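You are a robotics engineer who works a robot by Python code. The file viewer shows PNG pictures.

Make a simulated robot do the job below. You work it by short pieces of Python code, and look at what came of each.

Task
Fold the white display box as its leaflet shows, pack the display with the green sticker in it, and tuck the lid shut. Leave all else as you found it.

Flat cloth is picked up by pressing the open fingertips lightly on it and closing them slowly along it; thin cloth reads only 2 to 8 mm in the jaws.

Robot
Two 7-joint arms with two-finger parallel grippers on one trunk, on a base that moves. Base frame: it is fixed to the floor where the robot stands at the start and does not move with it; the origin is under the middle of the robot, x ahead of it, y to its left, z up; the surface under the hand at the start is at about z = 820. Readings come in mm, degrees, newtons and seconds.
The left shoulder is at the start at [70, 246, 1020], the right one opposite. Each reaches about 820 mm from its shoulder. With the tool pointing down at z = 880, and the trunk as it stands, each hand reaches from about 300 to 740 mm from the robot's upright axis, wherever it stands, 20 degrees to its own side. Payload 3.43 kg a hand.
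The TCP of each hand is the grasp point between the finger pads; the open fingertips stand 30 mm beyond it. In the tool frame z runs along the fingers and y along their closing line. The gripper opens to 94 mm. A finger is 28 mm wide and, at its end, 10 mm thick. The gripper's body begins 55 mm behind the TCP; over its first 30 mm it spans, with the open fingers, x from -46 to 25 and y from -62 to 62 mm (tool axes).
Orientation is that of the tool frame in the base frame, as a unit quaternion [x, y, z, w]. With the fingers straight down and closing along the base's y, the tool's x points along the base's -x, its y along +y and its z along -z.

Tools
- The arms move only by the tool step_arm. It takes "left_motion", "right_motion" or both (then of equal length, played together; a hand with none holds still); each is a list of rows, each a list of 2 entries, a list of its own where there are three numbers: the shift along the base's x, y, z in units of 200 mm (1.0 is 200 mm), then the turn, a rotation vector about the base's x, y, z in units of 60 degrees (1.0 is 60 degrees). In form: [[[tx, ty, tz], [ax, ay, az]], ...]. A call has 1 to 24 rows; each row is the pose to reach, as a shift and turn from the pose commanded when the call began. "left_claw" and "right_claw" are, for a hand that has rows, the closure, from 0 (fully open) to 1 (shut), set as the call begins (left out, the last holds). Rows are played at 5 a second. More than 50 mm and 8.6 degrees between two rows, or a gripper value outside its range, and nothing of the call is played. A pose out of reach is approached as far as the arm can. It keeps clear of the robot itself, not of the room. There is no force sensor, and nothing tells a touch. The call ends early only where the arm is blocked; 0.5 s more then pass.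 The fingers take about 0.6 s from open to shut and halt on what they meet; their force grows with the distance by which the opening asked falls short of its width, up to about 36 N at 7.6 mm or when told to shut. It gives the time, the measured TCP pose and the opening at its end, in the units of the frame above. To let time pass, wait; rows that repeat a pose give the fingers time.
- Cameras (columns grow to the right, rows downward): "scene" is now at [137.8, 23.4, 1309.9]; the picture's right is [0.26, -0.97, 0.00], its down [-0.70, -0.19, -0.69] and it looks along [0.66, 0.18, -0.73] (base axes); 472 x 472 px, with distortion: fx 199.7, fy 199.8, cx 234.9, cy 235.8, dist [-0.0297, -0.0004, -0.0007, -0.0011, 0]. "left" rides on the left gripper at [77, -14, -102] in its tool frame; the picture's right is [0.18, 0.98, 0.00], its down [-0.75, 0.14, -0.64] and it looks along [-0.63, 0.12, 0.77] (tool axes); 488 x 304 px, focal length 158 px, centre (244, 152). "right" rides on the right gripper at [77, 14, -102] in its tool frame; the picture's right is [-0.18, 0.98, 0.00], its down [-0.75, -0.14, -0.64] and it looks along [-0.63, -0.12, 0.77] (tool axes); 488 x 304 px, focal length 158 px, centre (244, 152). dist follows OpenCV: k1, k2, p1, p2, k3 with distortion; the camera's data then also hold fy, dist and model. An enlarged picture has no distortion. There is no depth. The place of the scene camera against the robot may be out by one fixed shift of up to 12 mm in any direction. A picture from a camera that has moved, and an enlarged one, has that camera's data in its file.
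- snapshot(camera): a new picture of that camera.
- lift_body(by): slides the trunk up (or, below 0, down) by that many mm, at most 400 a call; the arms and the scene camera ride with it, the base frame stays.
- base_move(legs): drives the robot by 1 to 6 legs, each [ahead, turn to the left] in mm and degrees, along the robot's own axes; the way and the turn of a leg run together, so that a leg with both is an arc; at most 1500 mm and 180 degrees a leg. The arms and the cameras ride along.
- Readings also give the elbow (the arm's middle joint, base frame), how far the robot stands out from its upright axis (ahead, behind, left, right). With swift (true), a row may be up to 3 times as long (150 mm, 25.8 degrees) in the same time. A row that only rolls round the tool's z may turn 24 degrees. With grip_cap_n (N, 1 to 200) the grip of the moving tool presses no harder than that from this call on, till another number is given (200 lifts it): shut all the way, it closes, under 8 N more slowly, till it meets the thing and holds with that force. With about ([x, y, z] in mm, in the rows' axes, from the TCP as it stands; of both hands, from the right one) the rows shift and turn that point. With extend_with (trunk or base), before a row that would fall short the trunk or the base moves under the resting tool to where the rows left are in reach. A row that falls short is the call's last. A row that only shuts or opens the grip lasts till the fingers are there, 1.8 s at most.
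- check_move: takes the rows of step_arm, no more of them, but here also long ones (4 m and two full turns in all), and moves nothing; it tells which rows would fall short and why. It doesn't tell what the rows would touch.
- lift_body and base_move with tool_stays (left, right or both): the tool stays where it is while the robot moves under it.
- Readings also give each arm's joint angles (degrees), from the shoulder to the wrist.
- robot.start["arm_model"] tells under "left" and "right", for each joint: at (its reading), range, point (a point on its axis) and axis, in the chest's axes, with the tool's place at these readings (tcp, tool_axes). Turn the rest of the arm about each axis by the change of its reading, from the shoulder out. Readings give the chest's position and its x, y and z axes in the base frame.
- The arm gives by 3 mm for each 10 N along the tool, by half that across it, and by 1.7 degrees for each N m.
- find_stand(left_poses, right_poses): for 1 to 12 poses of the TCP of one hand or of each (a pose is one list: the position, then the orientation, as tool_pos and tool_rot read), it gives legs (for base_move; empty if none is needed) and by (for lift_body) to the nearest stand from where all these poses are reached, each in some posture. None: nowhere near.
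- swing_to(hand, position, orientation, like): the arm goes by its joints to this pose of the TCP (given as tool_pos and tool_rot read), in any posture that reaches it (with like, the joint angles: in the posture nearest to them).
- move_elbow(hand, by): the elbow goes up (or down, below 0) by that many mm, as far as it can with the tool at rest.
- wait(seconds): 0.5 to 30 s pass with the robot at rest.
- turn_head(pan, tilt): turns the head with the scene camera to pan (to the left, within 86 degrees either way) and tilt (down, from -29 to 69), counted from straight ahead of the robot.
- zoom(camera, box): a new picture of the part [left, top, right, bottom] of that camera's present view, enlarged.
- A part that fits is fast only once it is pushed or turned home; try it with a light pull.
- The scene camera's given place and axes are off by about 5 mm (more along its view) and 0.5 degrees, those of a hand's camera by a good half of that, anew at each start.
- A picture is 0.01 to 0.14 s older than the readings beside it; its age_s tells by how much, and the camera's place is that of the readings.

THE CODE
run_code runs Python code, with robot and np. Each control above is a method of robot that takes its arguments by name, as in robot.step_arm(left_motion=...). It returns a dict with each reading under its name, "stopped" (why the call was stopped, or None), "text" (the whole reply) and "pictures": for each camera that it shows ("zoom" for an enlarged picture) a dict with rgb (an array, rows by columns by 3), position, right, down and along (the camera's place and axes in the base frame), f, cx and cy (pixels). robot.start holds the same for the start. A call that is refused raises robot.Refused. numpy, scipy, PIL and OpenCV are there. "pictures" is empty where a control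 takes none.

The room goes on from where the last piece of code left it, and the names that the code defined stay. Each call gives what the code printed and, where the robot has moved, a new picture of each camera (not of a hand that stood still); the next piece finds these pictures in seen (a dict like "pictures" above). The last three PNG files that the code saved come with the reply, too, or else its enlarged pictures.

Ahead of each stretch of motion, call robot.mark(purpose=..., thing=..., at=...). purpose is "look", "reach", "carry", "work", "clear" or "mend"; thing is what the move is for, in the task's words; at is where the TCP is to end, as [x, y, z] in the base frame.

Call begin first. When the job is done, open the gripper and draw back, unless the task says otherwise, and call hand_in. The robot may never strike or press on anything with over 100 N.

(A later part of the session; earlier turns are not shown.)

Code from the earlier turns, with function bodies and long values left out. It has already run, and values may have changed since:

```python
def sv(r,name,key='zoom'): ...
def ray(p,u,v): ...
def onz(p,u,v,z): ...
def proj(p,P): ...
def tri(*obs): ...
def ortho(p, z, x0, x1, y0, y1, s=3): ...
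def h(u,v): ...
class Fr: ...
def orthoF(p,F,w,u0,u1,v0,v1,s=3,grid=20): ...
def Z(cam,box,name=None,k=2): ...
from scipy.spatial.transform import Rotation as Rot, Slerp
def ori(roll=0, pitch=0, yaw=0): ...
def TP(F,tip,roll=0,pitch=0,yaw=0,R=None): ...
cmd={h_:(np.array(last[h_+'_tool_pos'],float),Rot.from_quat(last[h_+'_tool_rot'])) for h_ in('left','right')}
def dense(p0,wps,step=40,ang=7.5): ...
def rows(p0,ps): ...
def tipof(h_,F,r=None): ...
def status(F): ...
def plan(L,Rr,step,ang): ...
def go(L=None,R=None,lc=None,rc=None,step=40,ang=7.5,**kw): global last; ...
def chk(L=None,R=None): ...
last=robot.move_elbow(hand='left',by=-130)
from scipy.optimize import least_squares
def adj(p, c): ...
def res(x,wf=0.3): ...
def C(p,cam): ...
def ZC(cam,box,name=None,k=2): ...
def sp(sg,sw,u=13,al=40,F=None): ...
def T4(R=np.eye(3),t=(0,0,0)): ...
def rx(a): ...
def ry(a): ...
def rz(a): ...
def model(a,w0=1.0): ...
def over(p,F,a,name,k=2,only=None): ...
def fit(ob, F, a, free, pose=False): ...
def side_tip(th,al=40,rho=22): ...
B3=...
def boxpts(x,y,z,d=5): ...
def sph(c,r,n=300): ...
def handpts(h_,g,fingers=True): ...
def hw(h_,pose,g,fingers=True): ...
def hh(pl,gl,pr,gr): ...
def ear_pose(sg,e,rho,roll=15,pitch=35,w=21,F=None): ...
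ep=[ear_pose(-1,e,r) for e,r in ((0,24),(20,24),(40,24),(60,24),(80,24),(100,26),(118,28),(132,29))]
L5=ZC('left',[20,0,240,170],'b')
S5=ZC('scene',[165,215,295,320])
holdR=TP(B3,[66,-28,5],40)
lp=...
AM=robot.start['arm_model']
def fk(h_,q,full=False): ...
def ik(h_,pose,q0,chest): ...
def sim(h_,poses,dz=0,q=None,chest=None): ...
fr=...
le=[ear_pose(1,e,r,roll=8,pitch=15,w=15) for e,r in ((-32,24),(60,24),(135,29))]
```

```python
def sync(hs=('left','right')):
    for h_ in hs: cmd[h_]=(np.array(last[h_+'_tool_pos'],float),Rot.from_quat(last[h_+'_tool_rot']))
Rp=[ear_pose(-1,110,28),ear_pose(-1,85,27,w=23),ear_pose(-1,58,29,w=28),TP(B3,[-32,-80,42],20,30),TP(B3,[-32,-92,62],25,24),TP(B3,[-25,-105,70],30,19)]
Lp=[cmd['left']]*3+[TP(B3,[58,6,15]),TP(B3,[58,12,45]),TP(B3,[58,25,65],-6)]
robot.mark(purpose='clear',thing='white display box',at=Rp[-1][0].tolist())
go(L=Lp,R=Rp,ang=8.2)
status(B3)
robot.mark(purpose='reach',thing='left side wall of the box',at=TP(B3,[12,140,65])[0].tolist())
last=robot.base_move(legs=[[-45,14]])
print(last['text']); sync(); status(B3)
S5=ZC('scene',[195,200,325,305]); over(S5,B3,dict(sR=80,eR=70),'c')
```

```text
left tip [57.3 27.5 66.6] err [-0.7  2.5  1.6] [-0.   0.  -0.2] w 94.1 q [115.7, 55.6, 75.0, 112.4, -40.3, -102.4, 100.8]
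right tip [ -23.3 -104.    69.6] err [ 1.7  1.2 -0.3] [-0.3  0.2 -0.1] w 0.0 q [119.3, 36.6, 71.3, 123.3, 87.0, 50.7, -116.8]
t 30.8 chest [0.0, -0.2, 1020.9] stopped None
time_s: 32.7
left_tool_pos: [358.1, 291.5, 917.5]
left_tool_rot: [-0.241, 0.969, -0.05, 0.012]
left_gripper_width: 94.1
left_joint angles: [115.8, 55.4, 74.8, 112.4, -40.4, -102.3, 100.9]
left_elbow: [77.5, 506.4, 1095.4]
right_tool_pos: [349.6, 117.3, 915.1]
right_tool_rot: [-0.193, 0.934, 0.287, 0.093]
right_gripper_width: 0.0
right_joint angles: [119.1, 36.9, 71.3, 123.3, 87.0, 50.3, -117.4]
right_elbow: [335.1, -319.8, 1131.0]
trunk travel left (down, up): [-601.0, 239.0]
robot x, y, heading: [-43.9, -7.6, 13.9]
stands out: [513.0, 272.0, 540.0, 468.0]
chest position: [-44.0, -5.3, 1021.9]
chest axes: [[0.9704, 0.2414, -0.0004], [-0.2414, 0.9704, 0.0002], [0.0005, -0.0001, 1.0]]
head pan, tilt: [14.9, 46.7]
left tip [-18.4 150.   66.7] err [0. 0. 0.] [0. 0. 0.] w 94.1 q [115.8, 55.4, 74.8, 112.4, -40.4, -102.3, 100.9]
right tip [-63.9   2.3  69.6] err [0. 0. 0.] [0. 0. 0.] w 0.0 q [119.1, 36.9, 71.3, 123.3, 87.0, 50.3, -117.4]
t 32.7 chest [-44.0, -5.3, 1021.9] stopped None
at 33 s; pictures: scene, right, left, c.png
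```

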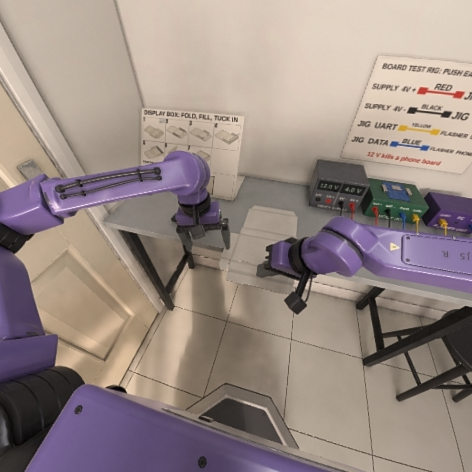

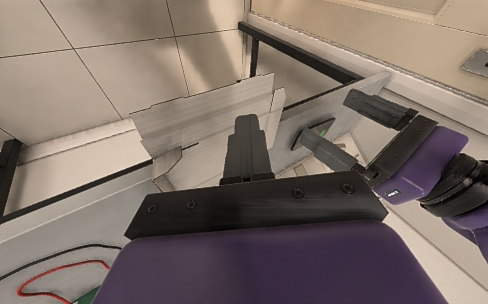

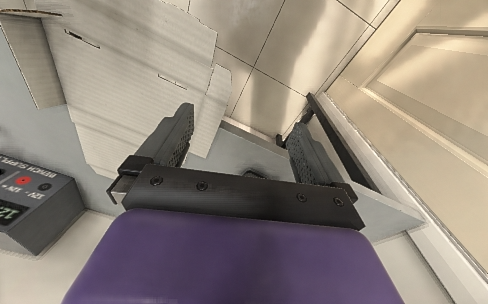

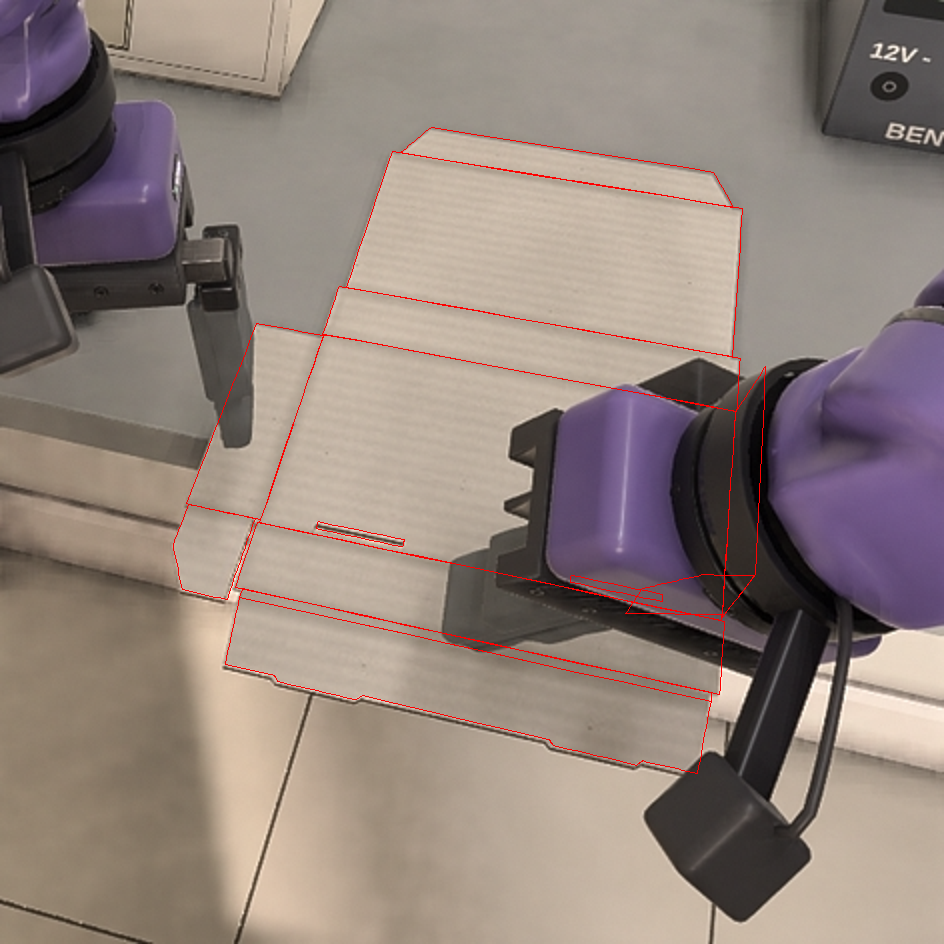

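```python
holdR=TP(B3,[66,-20,2],40)
Rp=[TP(B3,[10,-22,60],36,8),TP(B3,[60,-21,35],40),TP(B3,[66,-20,12],40)+(15,),holdR+(6,)]
Lp=[TP(B3,[8,160,35],-32)+(15,),sp(1,(58,5))+(12,)]
robot.mark(purpose='reach',thing='white display box',at=holdR[0].tolist())
go(L=Lp,R=Rp,lc=1)
status(B3)
S5=ZC('scene',[195,200,325,305]); over(S5,B3,dict(sR=80,eR=70),'c')
L5=ZC('left',[70,10,310,160]); over(L5,B3,dict(sR=80,eR=70),'a')
R5=ZC('right',[150,0,440,180]); over(R5,B3,dict(sR=80,eR=70),'b')
```

```text
left tip [ 11.2 153.7   3.7] err [-1.9  2.1 -1.3] [ 0.  -0.   0.2] w 0.0 q [94.4, 68.1, 80.5, 104.2, -33.6, -74.1, 46.5]
right tip [ 66.7 -18.4   6.8] err [0.6 1.5 4.7] [ 0.3 -0.2 -0.1] w 0.0 q [96.6, 31.7, 77.0, 86.9, 109.8, 58.7, -154.5]
t 34.8 chest [-46.1, -6.0, 1020.8] stopped None
at 35 s; pictures: scene, right, left, c.png, a.png, b.png
```

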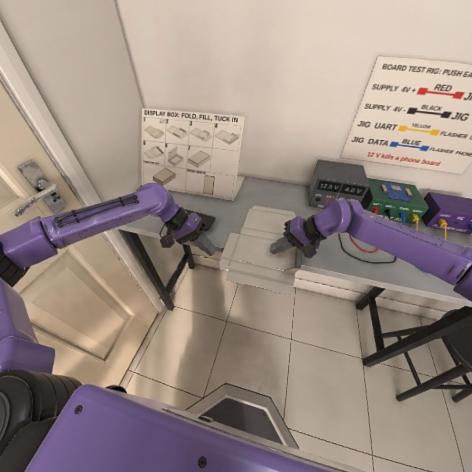

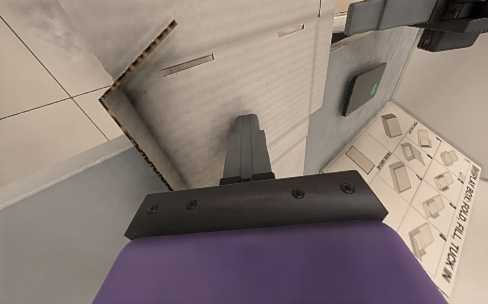

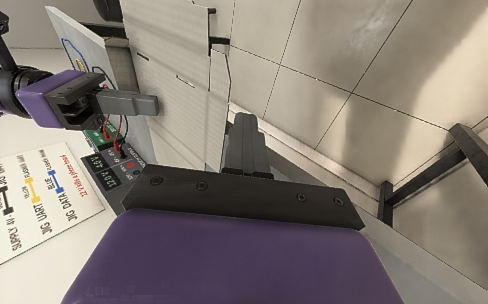

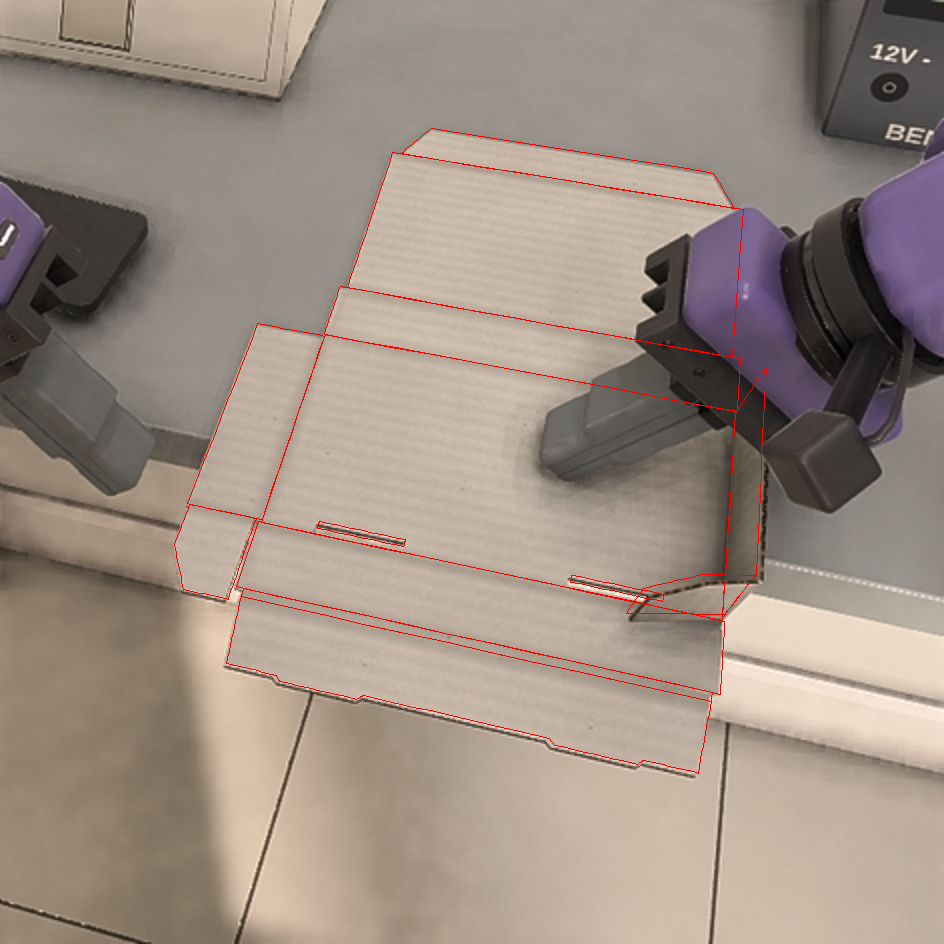

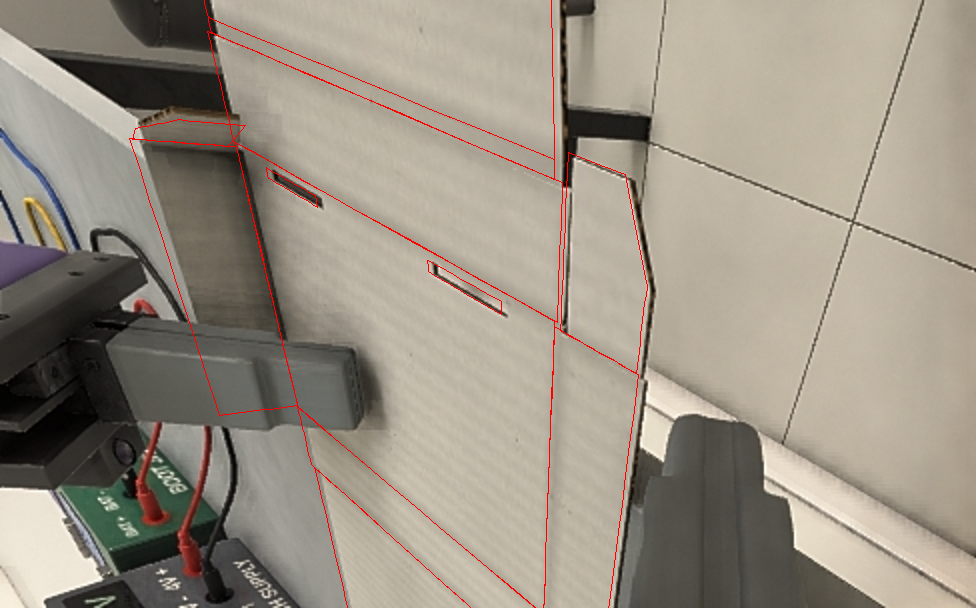

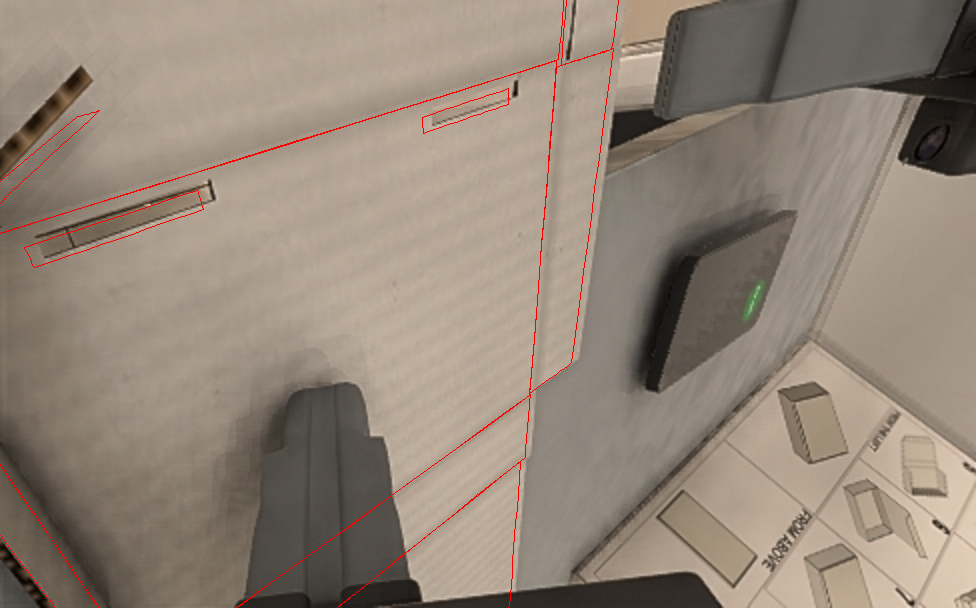

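```python
lp=[sp(1,(46,-10),u=14),sp(1,(33,-17),u=14),sp(1,(30,-5),u=14)]+[sp(1,side_tip(t,rho=r)+[-0.5,0.5],u=u) for t,r,u in ((22,22,14),(42,22,15),(62,22,17),(82,22,20),(100,22,23),(118,23,24),(132,25,24),(144,26,24),(144,26,24))]
le=[ear_pose(1,e,r,roll=10,pitch=25,w=19) for e,r in ((-32,24),(0,24),(20,24),(40,24),(60,24),(80,24),(100,26),(118,28),(134,29))]
back=[sp(1,(-8,22),u=23),sp(1,(6,27),u=20),sp(1,(24,26),u=10),TP(B3,[-12,122,20],-25,13),le[0]]
print([float(B3.l(hw('left',p,0))[:,2].min().round(1)) for p in le])
chk(L=lp[::2]+back+le)
robot.mark(purpose='work',thing='left side wall of the box',at=lp[-1][0].tolist())
go(L=lp)
status(B3)
S4=ZC('scene',[195,200,325,305]);over(S4,B3,dict(sR=80,eR=66,sL=143),'a')
robot.mark(purpose='reach',thing='left ear of the box',at=le[0][0].tolist())
go(L=back)
status(B3)
S5=ZC('scene',[195,200,325,305]); over(S5,B3,dict(sR=80,eR=66,sL=80),'c')
R5=ZC('right',[150,0,440,180]); over(R5,B3,dict(sR=80,eR=66,sL=80),'b')
```

```text
[6.0, 6.0, 6.0, 6.0, 6.0, 6.0, 6.0, 6.0, 6.0]
every row is in reach
left tip [23.3 78.7 14.7] err [-0.8  2.2 -0.4] [ 0.  -0.1  0.1] w 0.0 q [95.0, 57.5, 81.7, 103.2, -37.7, -68.9, 54.4]
right tip [ 67.6 -19.4   6.1] err [1.3 0.5 4. ] [ 0.2 -0.5 -0.1] w 0.0 q [96.9, 31.9, 77.0, 87.0, 109.7, 58.9, -154.5]
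t 37.3 chest [-44.5, -5.3, 1020.5] stopped None
left tip [-26.3 112.6  13.2] err [-0.3 -0.  -0.5] [-0.1 -0.2  0.2] w 0.0 q [107.5, 62.3, 74.2, 134.6, -83.6, -80.6, 101.9]
right tip [ 67.1 -19.1   6. ] err [0.9 0.8 3.9] [ 0.3 -0.4 -0.1] w 0.0 q [96.7, 31.9, 77.0, 87.0, 109.7, 58.7, -154.4]
t 39.9 chest [-43.7, -6.1, 1021.3] stopped None
at 40 s; pictures: scene, left, a.png, c.png, b.png
```

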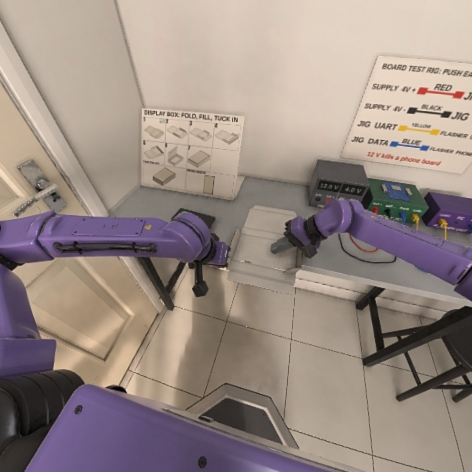

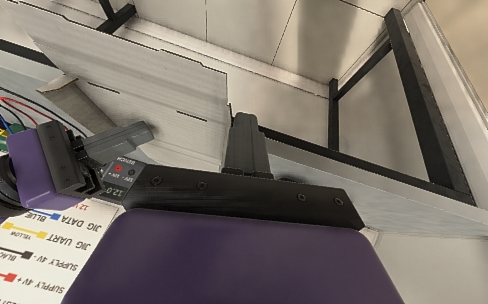

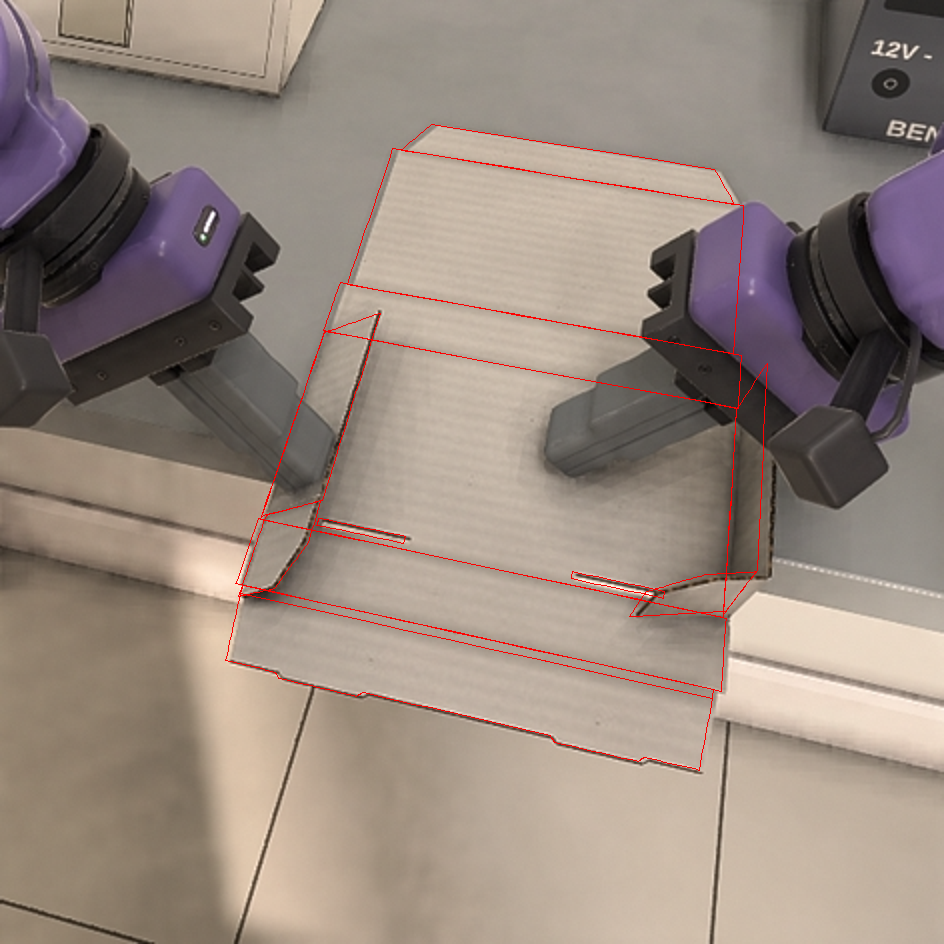

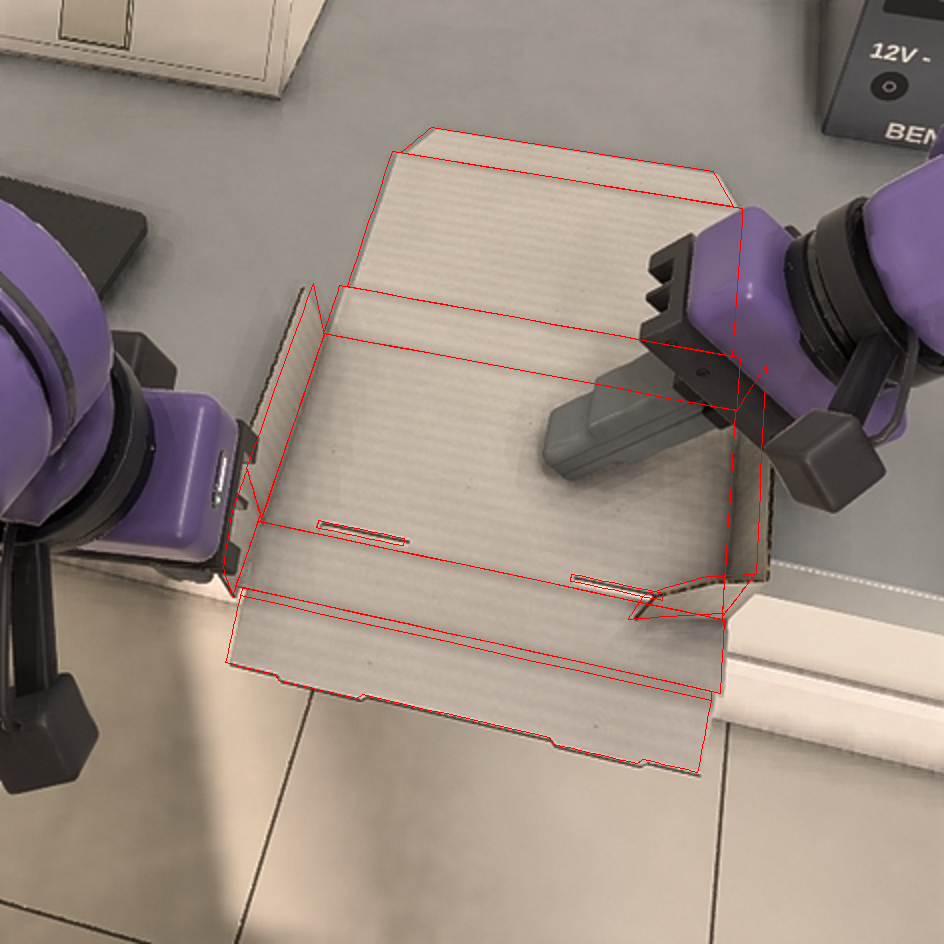

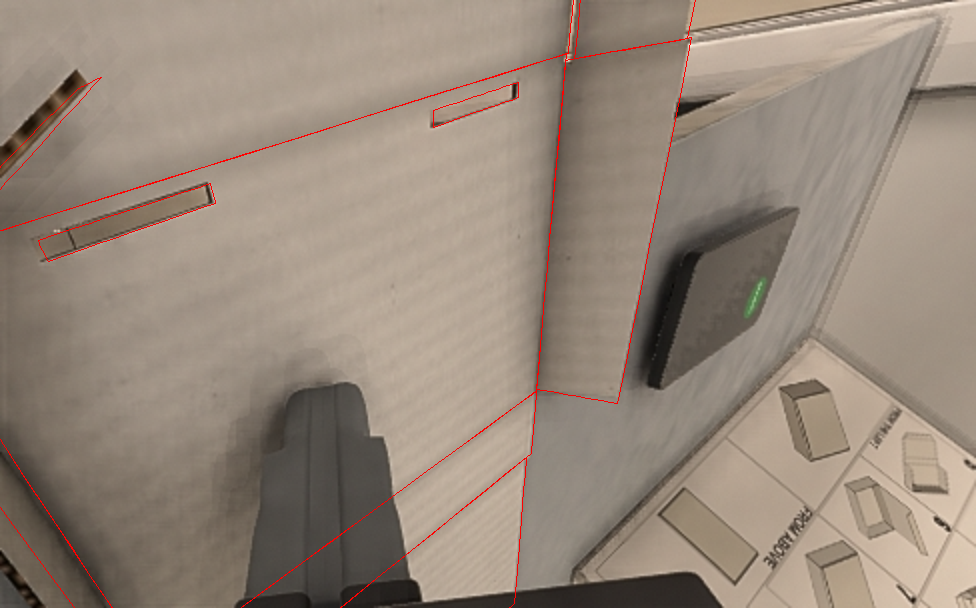

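```python
le=[ear_pose(1,e,r,roll=10,pitch=25,w=18) for e,r in ((0,24),(20,24),(40,24),(60,24),(80,24),(100,26),(118,28),(130,28),(137,28))]
robot.mark(purpose='work',thing='left ear of the box',at=le[-1][0].tolist())
go(L=le)
status(B3)
S5=ZC('scene',[195,200,325,305]); over(S5,B3,dict(sR=76,eR=66,sL=82,eL=137),'c')
R5=ZC('right',[150,0,440,180]); over(R5,B3,dict(sR=76,eR=66,sL=82,eL=137),'b')
```

```text
left tip [ 4.4 67.8 12.3] err [-0.7 -0.1 -0.4] [-0.1 -0.2  0.2] w 0.0 q [106.5, 50.1, 75.1, 125.5, -83.1, -79.6, 104.9]
right tip [ 67.3 -20.1   5.8] err [ 1.2 -0.2  3.7] [ 0.3 -0.4 -0.1] w 0.0 q [96.9, 31.9, 77.0, 87.1, 109.8, 58.8, -154.4]
t 42.3 chest [-45.6, -5.9, 1019.0] stopped None
at 42 s; pictures: scene, left, c.png, b.png
```

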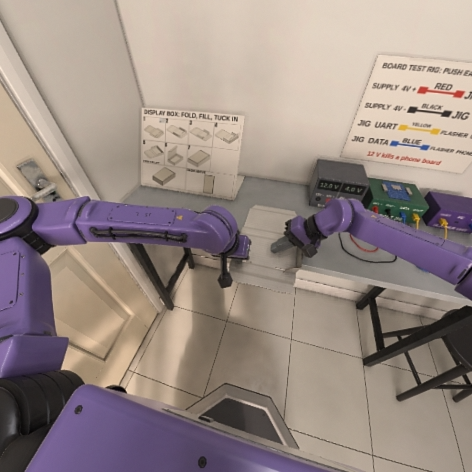

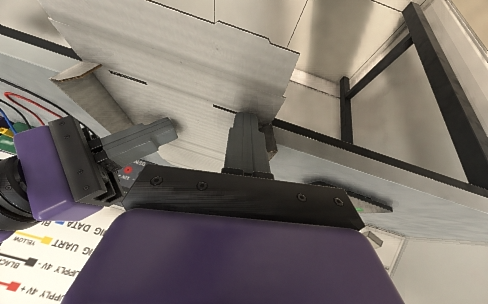

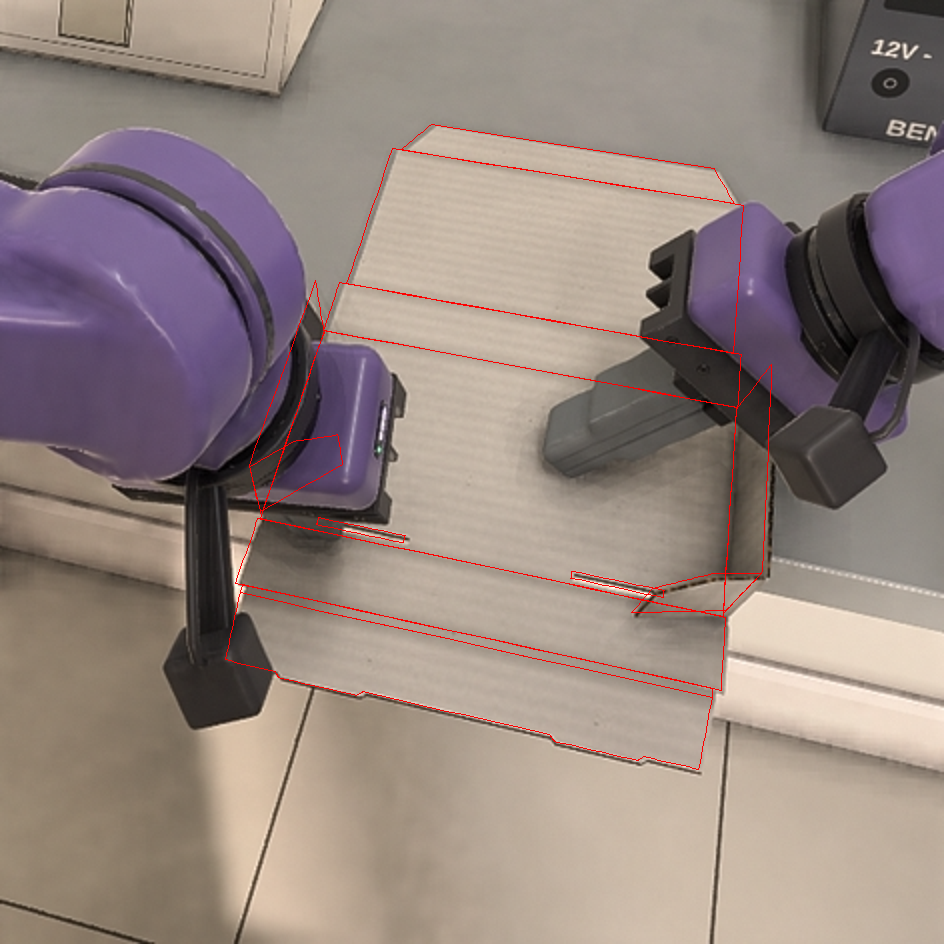

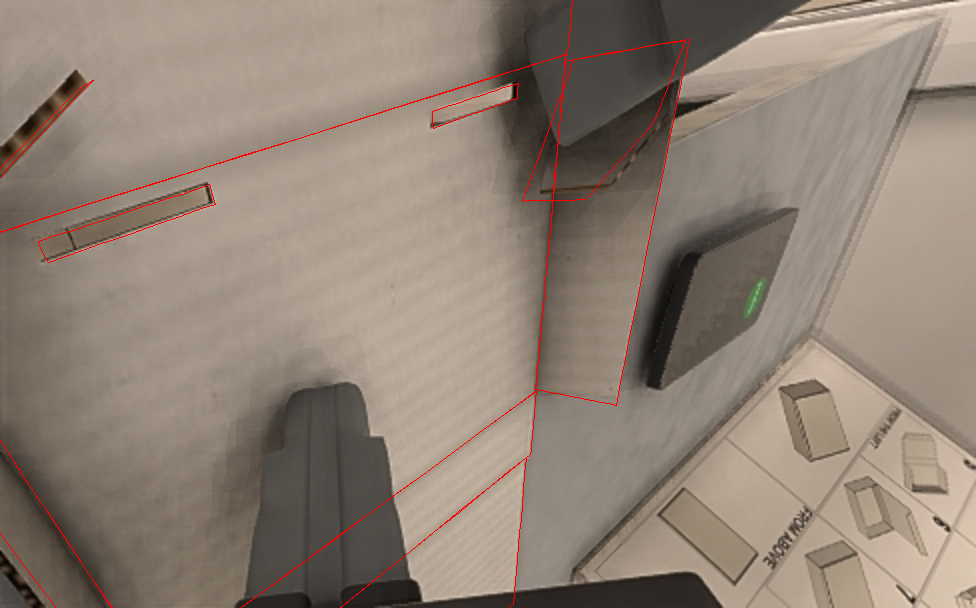

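```python
HW=0.6
def chain(f,r):
    d=lambda a:np.array([-np.cos(np.radians(a)),np.sin(np.radians(a))])
    p1=np.array([0,HW])+33*d(f); p2=p1+4*d(f+r/2); return p1,p2,d(f+r)
def ftip(f,r,rho,be,g):
    p1,p2,d=chain(f,r); N=np.array([-d[1],d[0]])   # outward normal of the inner wall
    b=np.radians(be); fh=np.array([np.cos(b),np.sin(b)]); bk=np.array([-np.sin(b),np.cos(b)])
    sup=min((-5*fh)@N,(2*fh+3*bk)@N-3)
    mid=p2+rho*d+N*(0.75-sup)
    return mid-(g/2+5)*fh
def ctip(Cc,be,g):
    b=np.radians(be); return np.array(Cc)-(g/2+10)*np.array([np.cos(b),np.sin(b)])
VF=26
def fpose(T,be,F=None,v=None): return TP(F or B3,[T[0],VF if v is None else v,T[1]],0,be,-90)
def near(T,be,g): return (T-g/2*np.array([np.cos(np.radians(be)),np.sin(np.radians(be))])).round(1)
G=28
pre=fpose(ctip((-88,6),35,G),35)
pa=[fpose(ctip(c,35,G),35) for c in ((-72,-16),(-61,-20),(-58,-6),(-56,9))]
sched=[(22,13,19,35),(36,22,19,35),(50,30,19,35),(63,37,20,34),(77,44,21,33),(90,52,22,32),(90,70,25,29),(90,88,26.5,25),(90,104,26.5,23)]
for f,r,rho,be in sched:
    T=ftip(f,r,rho,be,G); print(f,r,T.round(1),near(T,be,G)); pa.append(fpose(T,be))
for r,rho,be,g in ((122,27,19,24),(138,26,14,20),(153,25,9,15),(167,24.5,4,10),(180,24,0,5.5)):
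    T=ftip(90,r,rho,be,g); print(r,T.round(1),near(T,be,g),hh(fpose(T,be),g,cmd['right'],0))
ret=[ear_pose(1,110,28,roll=10,pitch=25,w=20),ear_pose(1,82,28,roll=10,pitch=25,w=23),TP(B3,[-35,72,30],-8,26,-10),TP(B3,[-75,50,32],-3,31,-55),pre]
chk(L=ret+pa+[fpose(T,0)])
sim('left',ret+pa[:3])
```

```text
22 13 [-69.1   9.4] [-80.5   1.4]
36 22 [-59.8  25.2] [-71.3  17.1]
50 30 [-46.   36.6] [-57.5  28.5]
63 37 [-30.9  43.6] [-42.5  35.7]
77 44 [-13.6  45.4] [-25.3  37.7]
90 52 [ 2.4 41.4] [-9.5 34. ]
90 70 [ 8.6 37.7] [-3.6 30.9]
90 88 [11.9 32.1] [-0.7 26.2]
90 104 [12.3 25.9] [-0.6 20.4]
122 [12.8 19.6] [ 1.4 15.7] 36.0
138 [10.4 15.5] [ 0.7 13.1] 32.0
153 [ 7.8 12.8] [ 0.4 11.6] 27.0
167 [ 5.1 10.8] [ 0.1 10.4] 22.0
180 [2.  9.6] [-0.7  9.6] 20.0
every row is in reach
[109.  74.  73. 140. -83. -88. 111.] 0.0 elb [ 128.  511. 1046.] wr [ 295.  220. 1032.]
[110.  75.  73. 142. -82. -89. 113.] 0.0 elb [ 123.  513. 1046.] wr [ 284.  218. 1035.]
[115.  74.  72. 144. -77. -94. 106.] 8.6 elb [ 124.  511. 1055.] wr [ 273.  211. 1050.]
[ 123.   56.   67.  144.  -70. -102.   79.] 31.7 elb [ 185.  465. 1109.] wr [ 255.  142. 1052.]
[ 120.   35.   63.  144.  -74. -105.   67.] 38.3 elb [ 250.  385. 1132.] wr [218.  79. 996.]
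[ 111.   40.   62.  144.  -84. -107.   66.] 28.7 elb [ 252.  406. 1093.] wr [225.  94. 971.]
[ 107.   44.   64.  144.  -88. -109.   63.] 22.7 elb [ 246.  422. 1072.] wr [230. 103. 967.]
[ 108.   45.   66.  144.  -84. -109.   61.] 23.1 elb [ 241.  426. 1078.] wr [234. 104. 983.]
at 42 s; pictures: scene
```

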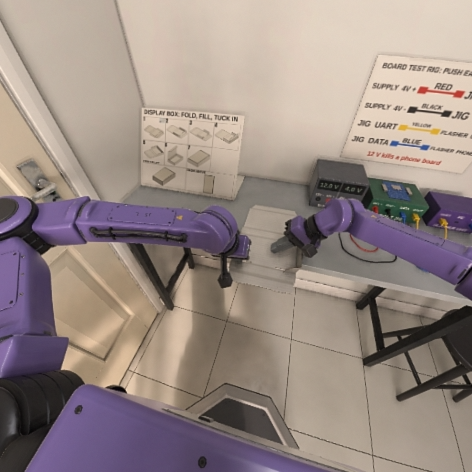

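```python
def sim(h_,poses,dz=0,q=None,chest=None,head=None):
    q=np.array(last[h_+'_joint angles']) if q is None else q
    chest=np.array(last['chest position'] if chest is None else chest)+[0,0,dz]
    Rc=Rot.from_euler('z',last['robot x, y, heading'][2] if head is None else head,degrees=True)
    for p in poses:
        q,e=ik(h_,(Rc.inv().apply(p[0]-chest),Rc.inv()*p[1]),q,np.zeros(3));J=fk(h_,q,True)[2]
        print(q.round(0),round(e,1),'elb',J[3].round(0),'wr',J[5].round(0))
    return q
cl=lambda g:float(np.clip(1-g/94.2,0,1))
robot.mark(purpose='reach',thing='front wall of the box',at=pre[0].tolist())
go(L=ret[:3],ang=8.2)
go(L=ret[3:],lc=cl(G),ang=8.2)
status(B3)
a1=dict(sR=75,eR=66,sL=75,eL=66)
S5=ZC('scene',[195,200,325,305]); over(S5,B3,a1,'c')
R5=ZC('right',[90,0,380,180]); over(R5,B3,a1,'b')
L5=ZC('left',[200,20,440,170]); over(L5,B3,a1,'a')
```

```text
left tip [-108.3   27.2   -9.1] err [-0.7  1.1 -1.3] [0.1 0.  0.1] w 28.0 q [108.9, 31.7, 70.3, 143.1, -88.7, -102.7, 57.4]
right tip [ 67.1 -20.    5.7] err [ 0.9 -0.   3.6] [ 0.2 -0.3 -0.3] w 0.0 q [96.5, 31.8, 77.0, 87.0, 109.7, 58.5, -154.5]
t 46.4 chest [-45.3, -5.7, 1022.5] stopped None
at 46 s; pictures: scene, left, c.png, b.png, a.png
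```

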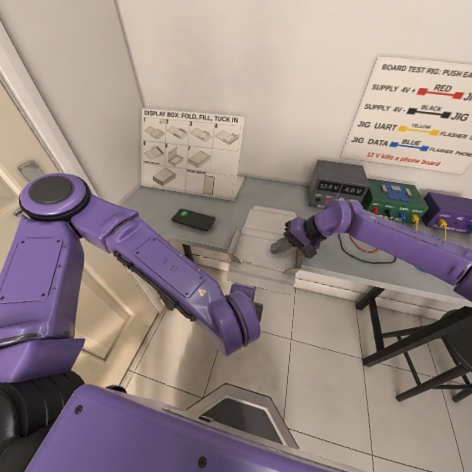

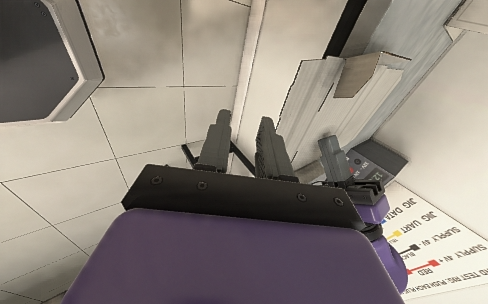

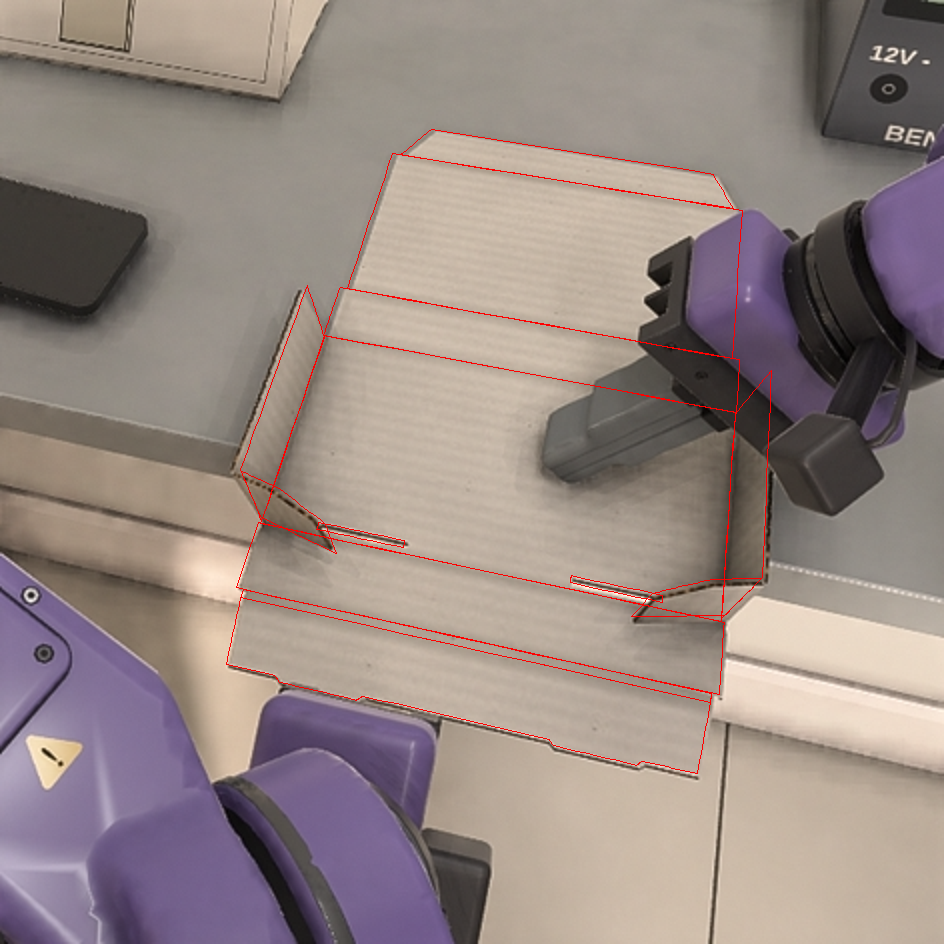

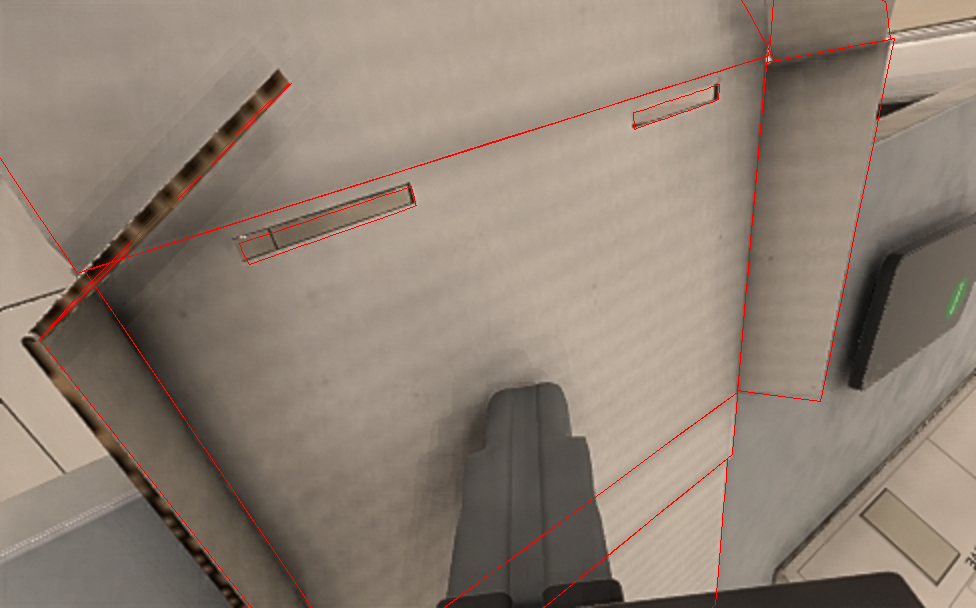

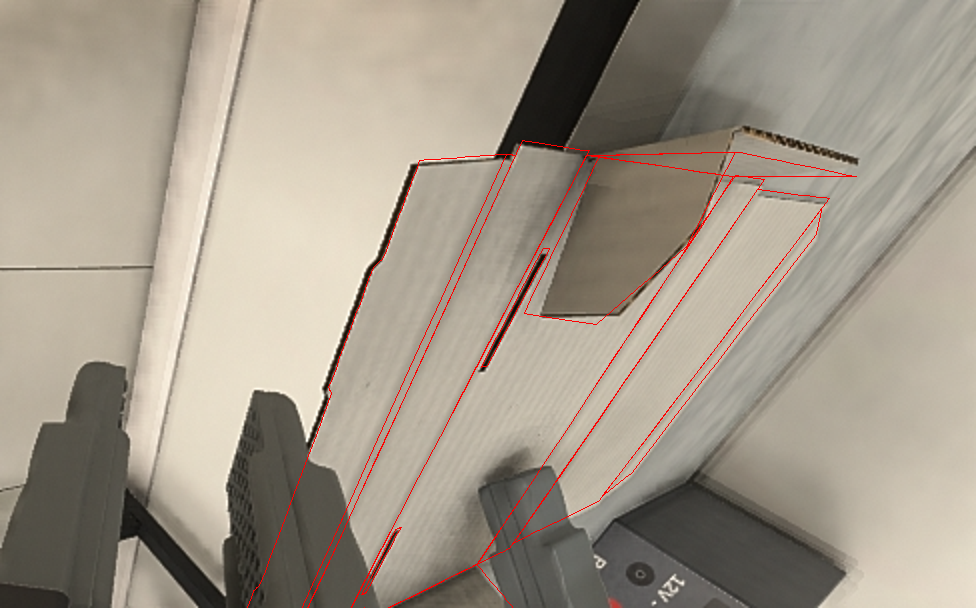

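```python
a1,B4=fit([(L5,'sideL',1,(742,127)),(L5,'earL',1,(541,316)),(L5,'earL',2,(620,314)),(S5,'sideL',2,(300,291)),(S5,'sideL',1,(232,474)),(S5,'sideR',1,(767,582)),(S5,'earR',1,(634,620)),(R5,'sideR',1,(28,342)),(R5,'earR',2,(283,77)),(R5,'slotR',0,(411,184)),(R5,'slotL',3,(718,85)),(R5,'slotR',3,(233,238)),(L5,'front',2,(518,143)),(L5,'inner',10,(415,165)),(S5,'inner',1,(697,777)),(S5,'tuck',1,(713,175)),(S5,'tuck',2,(430,130))],B3,a1,['sR','eR','sL','eL'],pose=True)
B3=B4
pa=[fpose(ctip(c,35,G),35) for c in ((-74,-14),(-62,-19),(-58,-6),(-56,9))]
for f,r,rho,be in sched[:6]: pa.append(fpose(ftip(f,r,rho,be,G),be))
robot.mark(purpose='work',thing='front wall of the box',at=pa[-1][0].tolist())
go(L=pa,step=14)
status(B3)
a2=dict(a1,eR=90,eL=90,f=90,r1=26,r2=26)
S5=ZC('scene',[195,200,325,305]); over(S5,B3,a2,'c')
R5=ZC('right',[70,0,360,180]); over(R5,B3,a2,'b')
L5=ZC('left',[130,0,370,150]); over(L5,B3,a2,'a')
```

```text
{'sR': 74.1, 'eR': 65.8, 'sL': 66.5, 'eL': 65.0, 'du': -0.8, 'dv': -0.6, 'dth': 0.1} res mm [0.8, 0.9, 0.1, -0.3, 0.1, 0.2, -0.9, -1.2, -0.6, -0.8, -0.7, -1.0, -0.0, -0.6, -0.5, -0.6, -0.3, -0.2, -0.8, -0.1, 0.1, -1.6, 0.2, 0.6, 0.2, 0.2, 0.1, -0.2, 0.9, -0.5, 0.1, -0.1, 0.7, 0.1]
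left tip [-0.  26.1 40.6] err [-2.5  0.1 -0.9] [-0.1 -0.2 -0.1] w 27.9 q [108.6, 35.7, 77.8, 123.8, -81.6, -95.7, 30.2]
right tip [ 68.1 -19.2   5.8] err [1.1 0.2 3.7] [ 0.2 -0.4 -0.3] w 0.0 q [96.6, 31.8, 77.0, 87.0, 109.8, 58.5, -154.4]
t 50.5 chest [-45.1, -6.4, 1021.4] stopped None
at 51 s; pictures: scene, left, c.png, b.png, a.png
```

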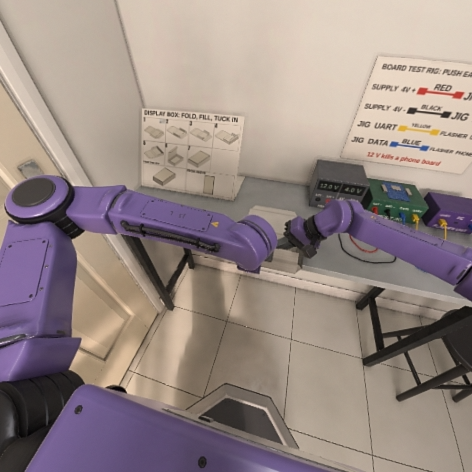

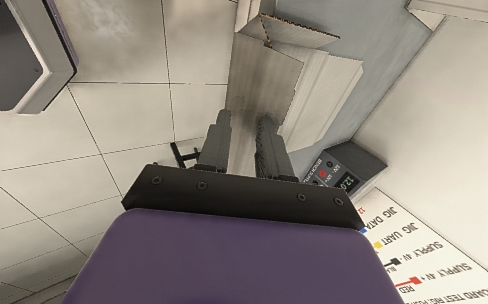

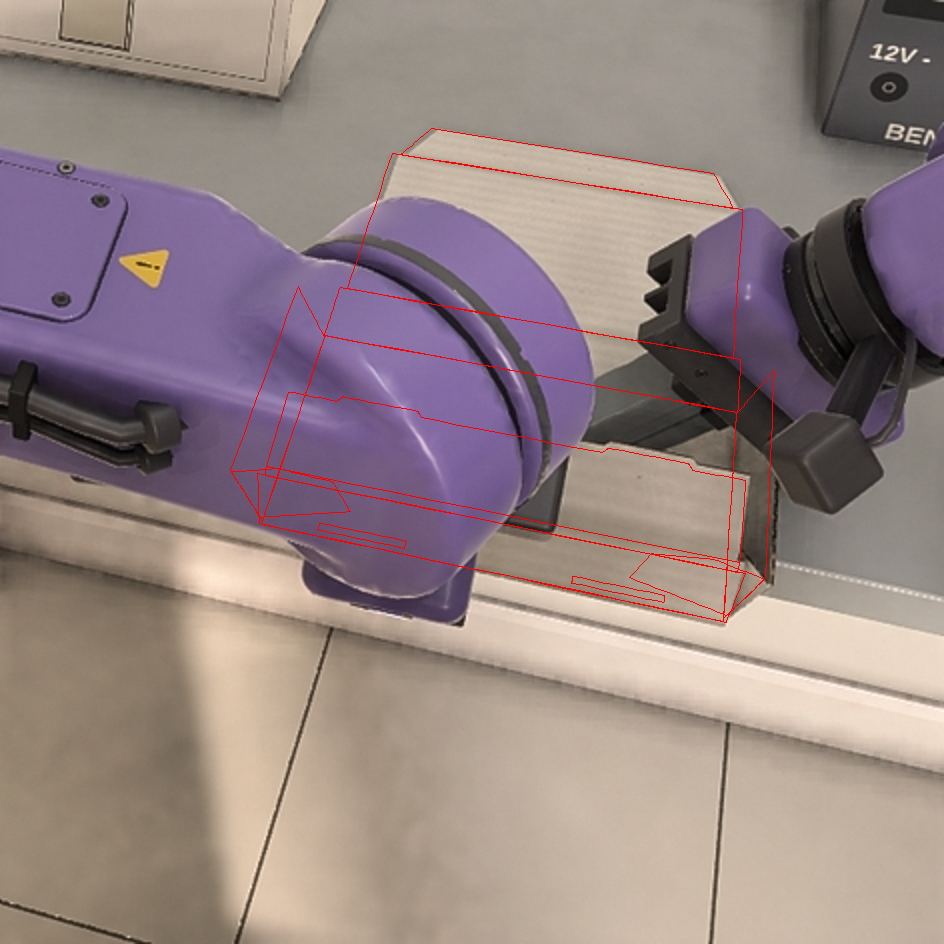

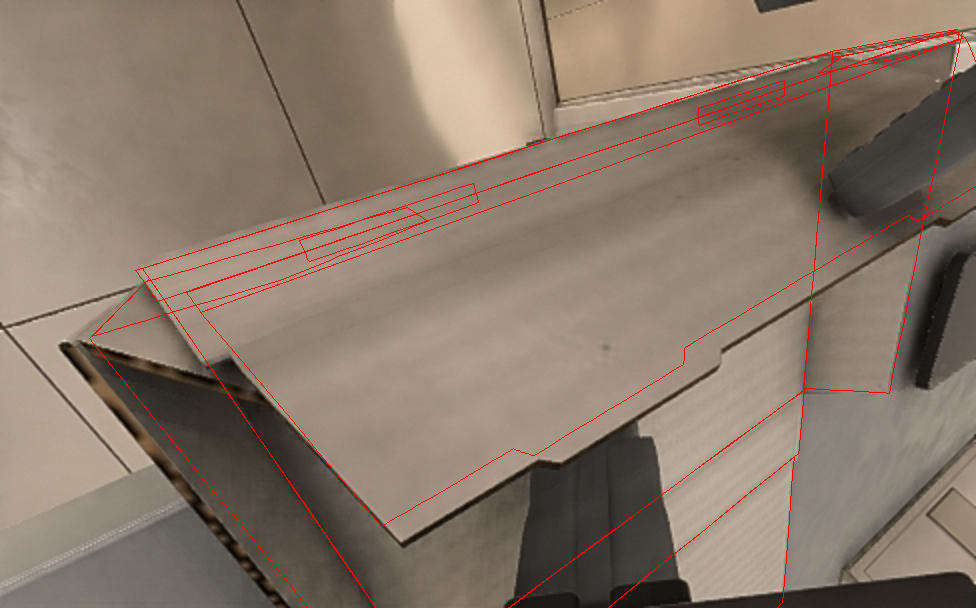

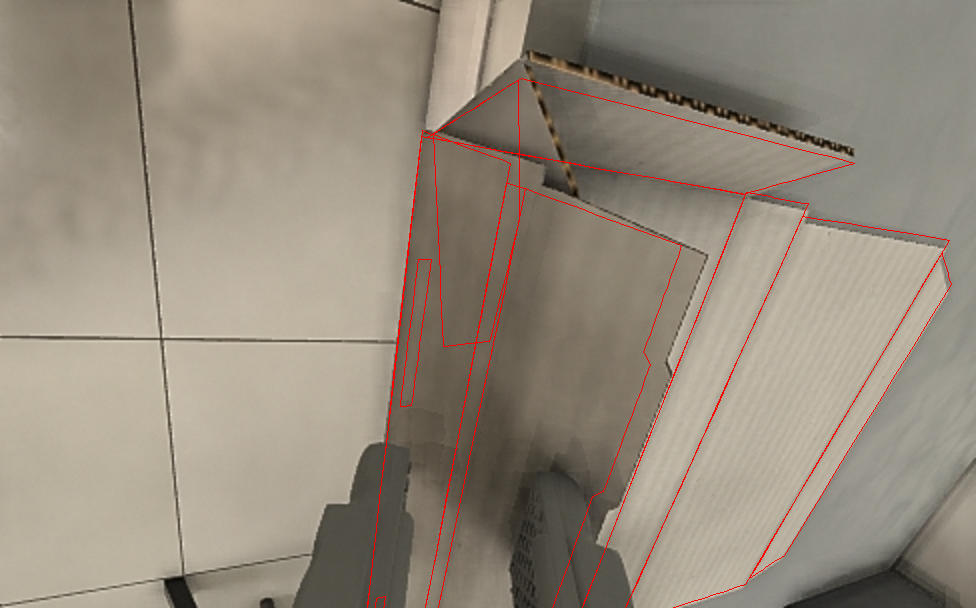

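```python
a3,_=fit([(L5,'front',2,(543,166)),(L5,'sideL',1,(527,57)),(L5,'sideL',2,(854,154)),(L5,'inner',10,(707,256)),(R5,'front',1,(207,366)),(R5,'inner',1,(403,545)),(R5,'sideR',1,(65,345)),(S5,'inner',1,(750,477)),(S5,'sideR',1,(773,586))],B3,a2,['sR','sL','f','r2'])
a3.update(eR=108,eL=108)
over(L5,B3,a3,'a');over(R5,B3,a3,'b')
Z('right',[70,60,190,150],'c')
```

```text
{'sR': 69.1, 'sL': 62.2, 'f': 104.6, 'r2': -16.4} res mm [-0.1, 0.5, -1.3, 0.9, 0.8, -0.7, -0.8, 0.2, -0.5, 0.4, -0.5, -0.6, -0.6, 0.3, 0.1, -1.5, -0.1, -2.1]
at 51 s; pictures: a.png, b.png, c.png
```

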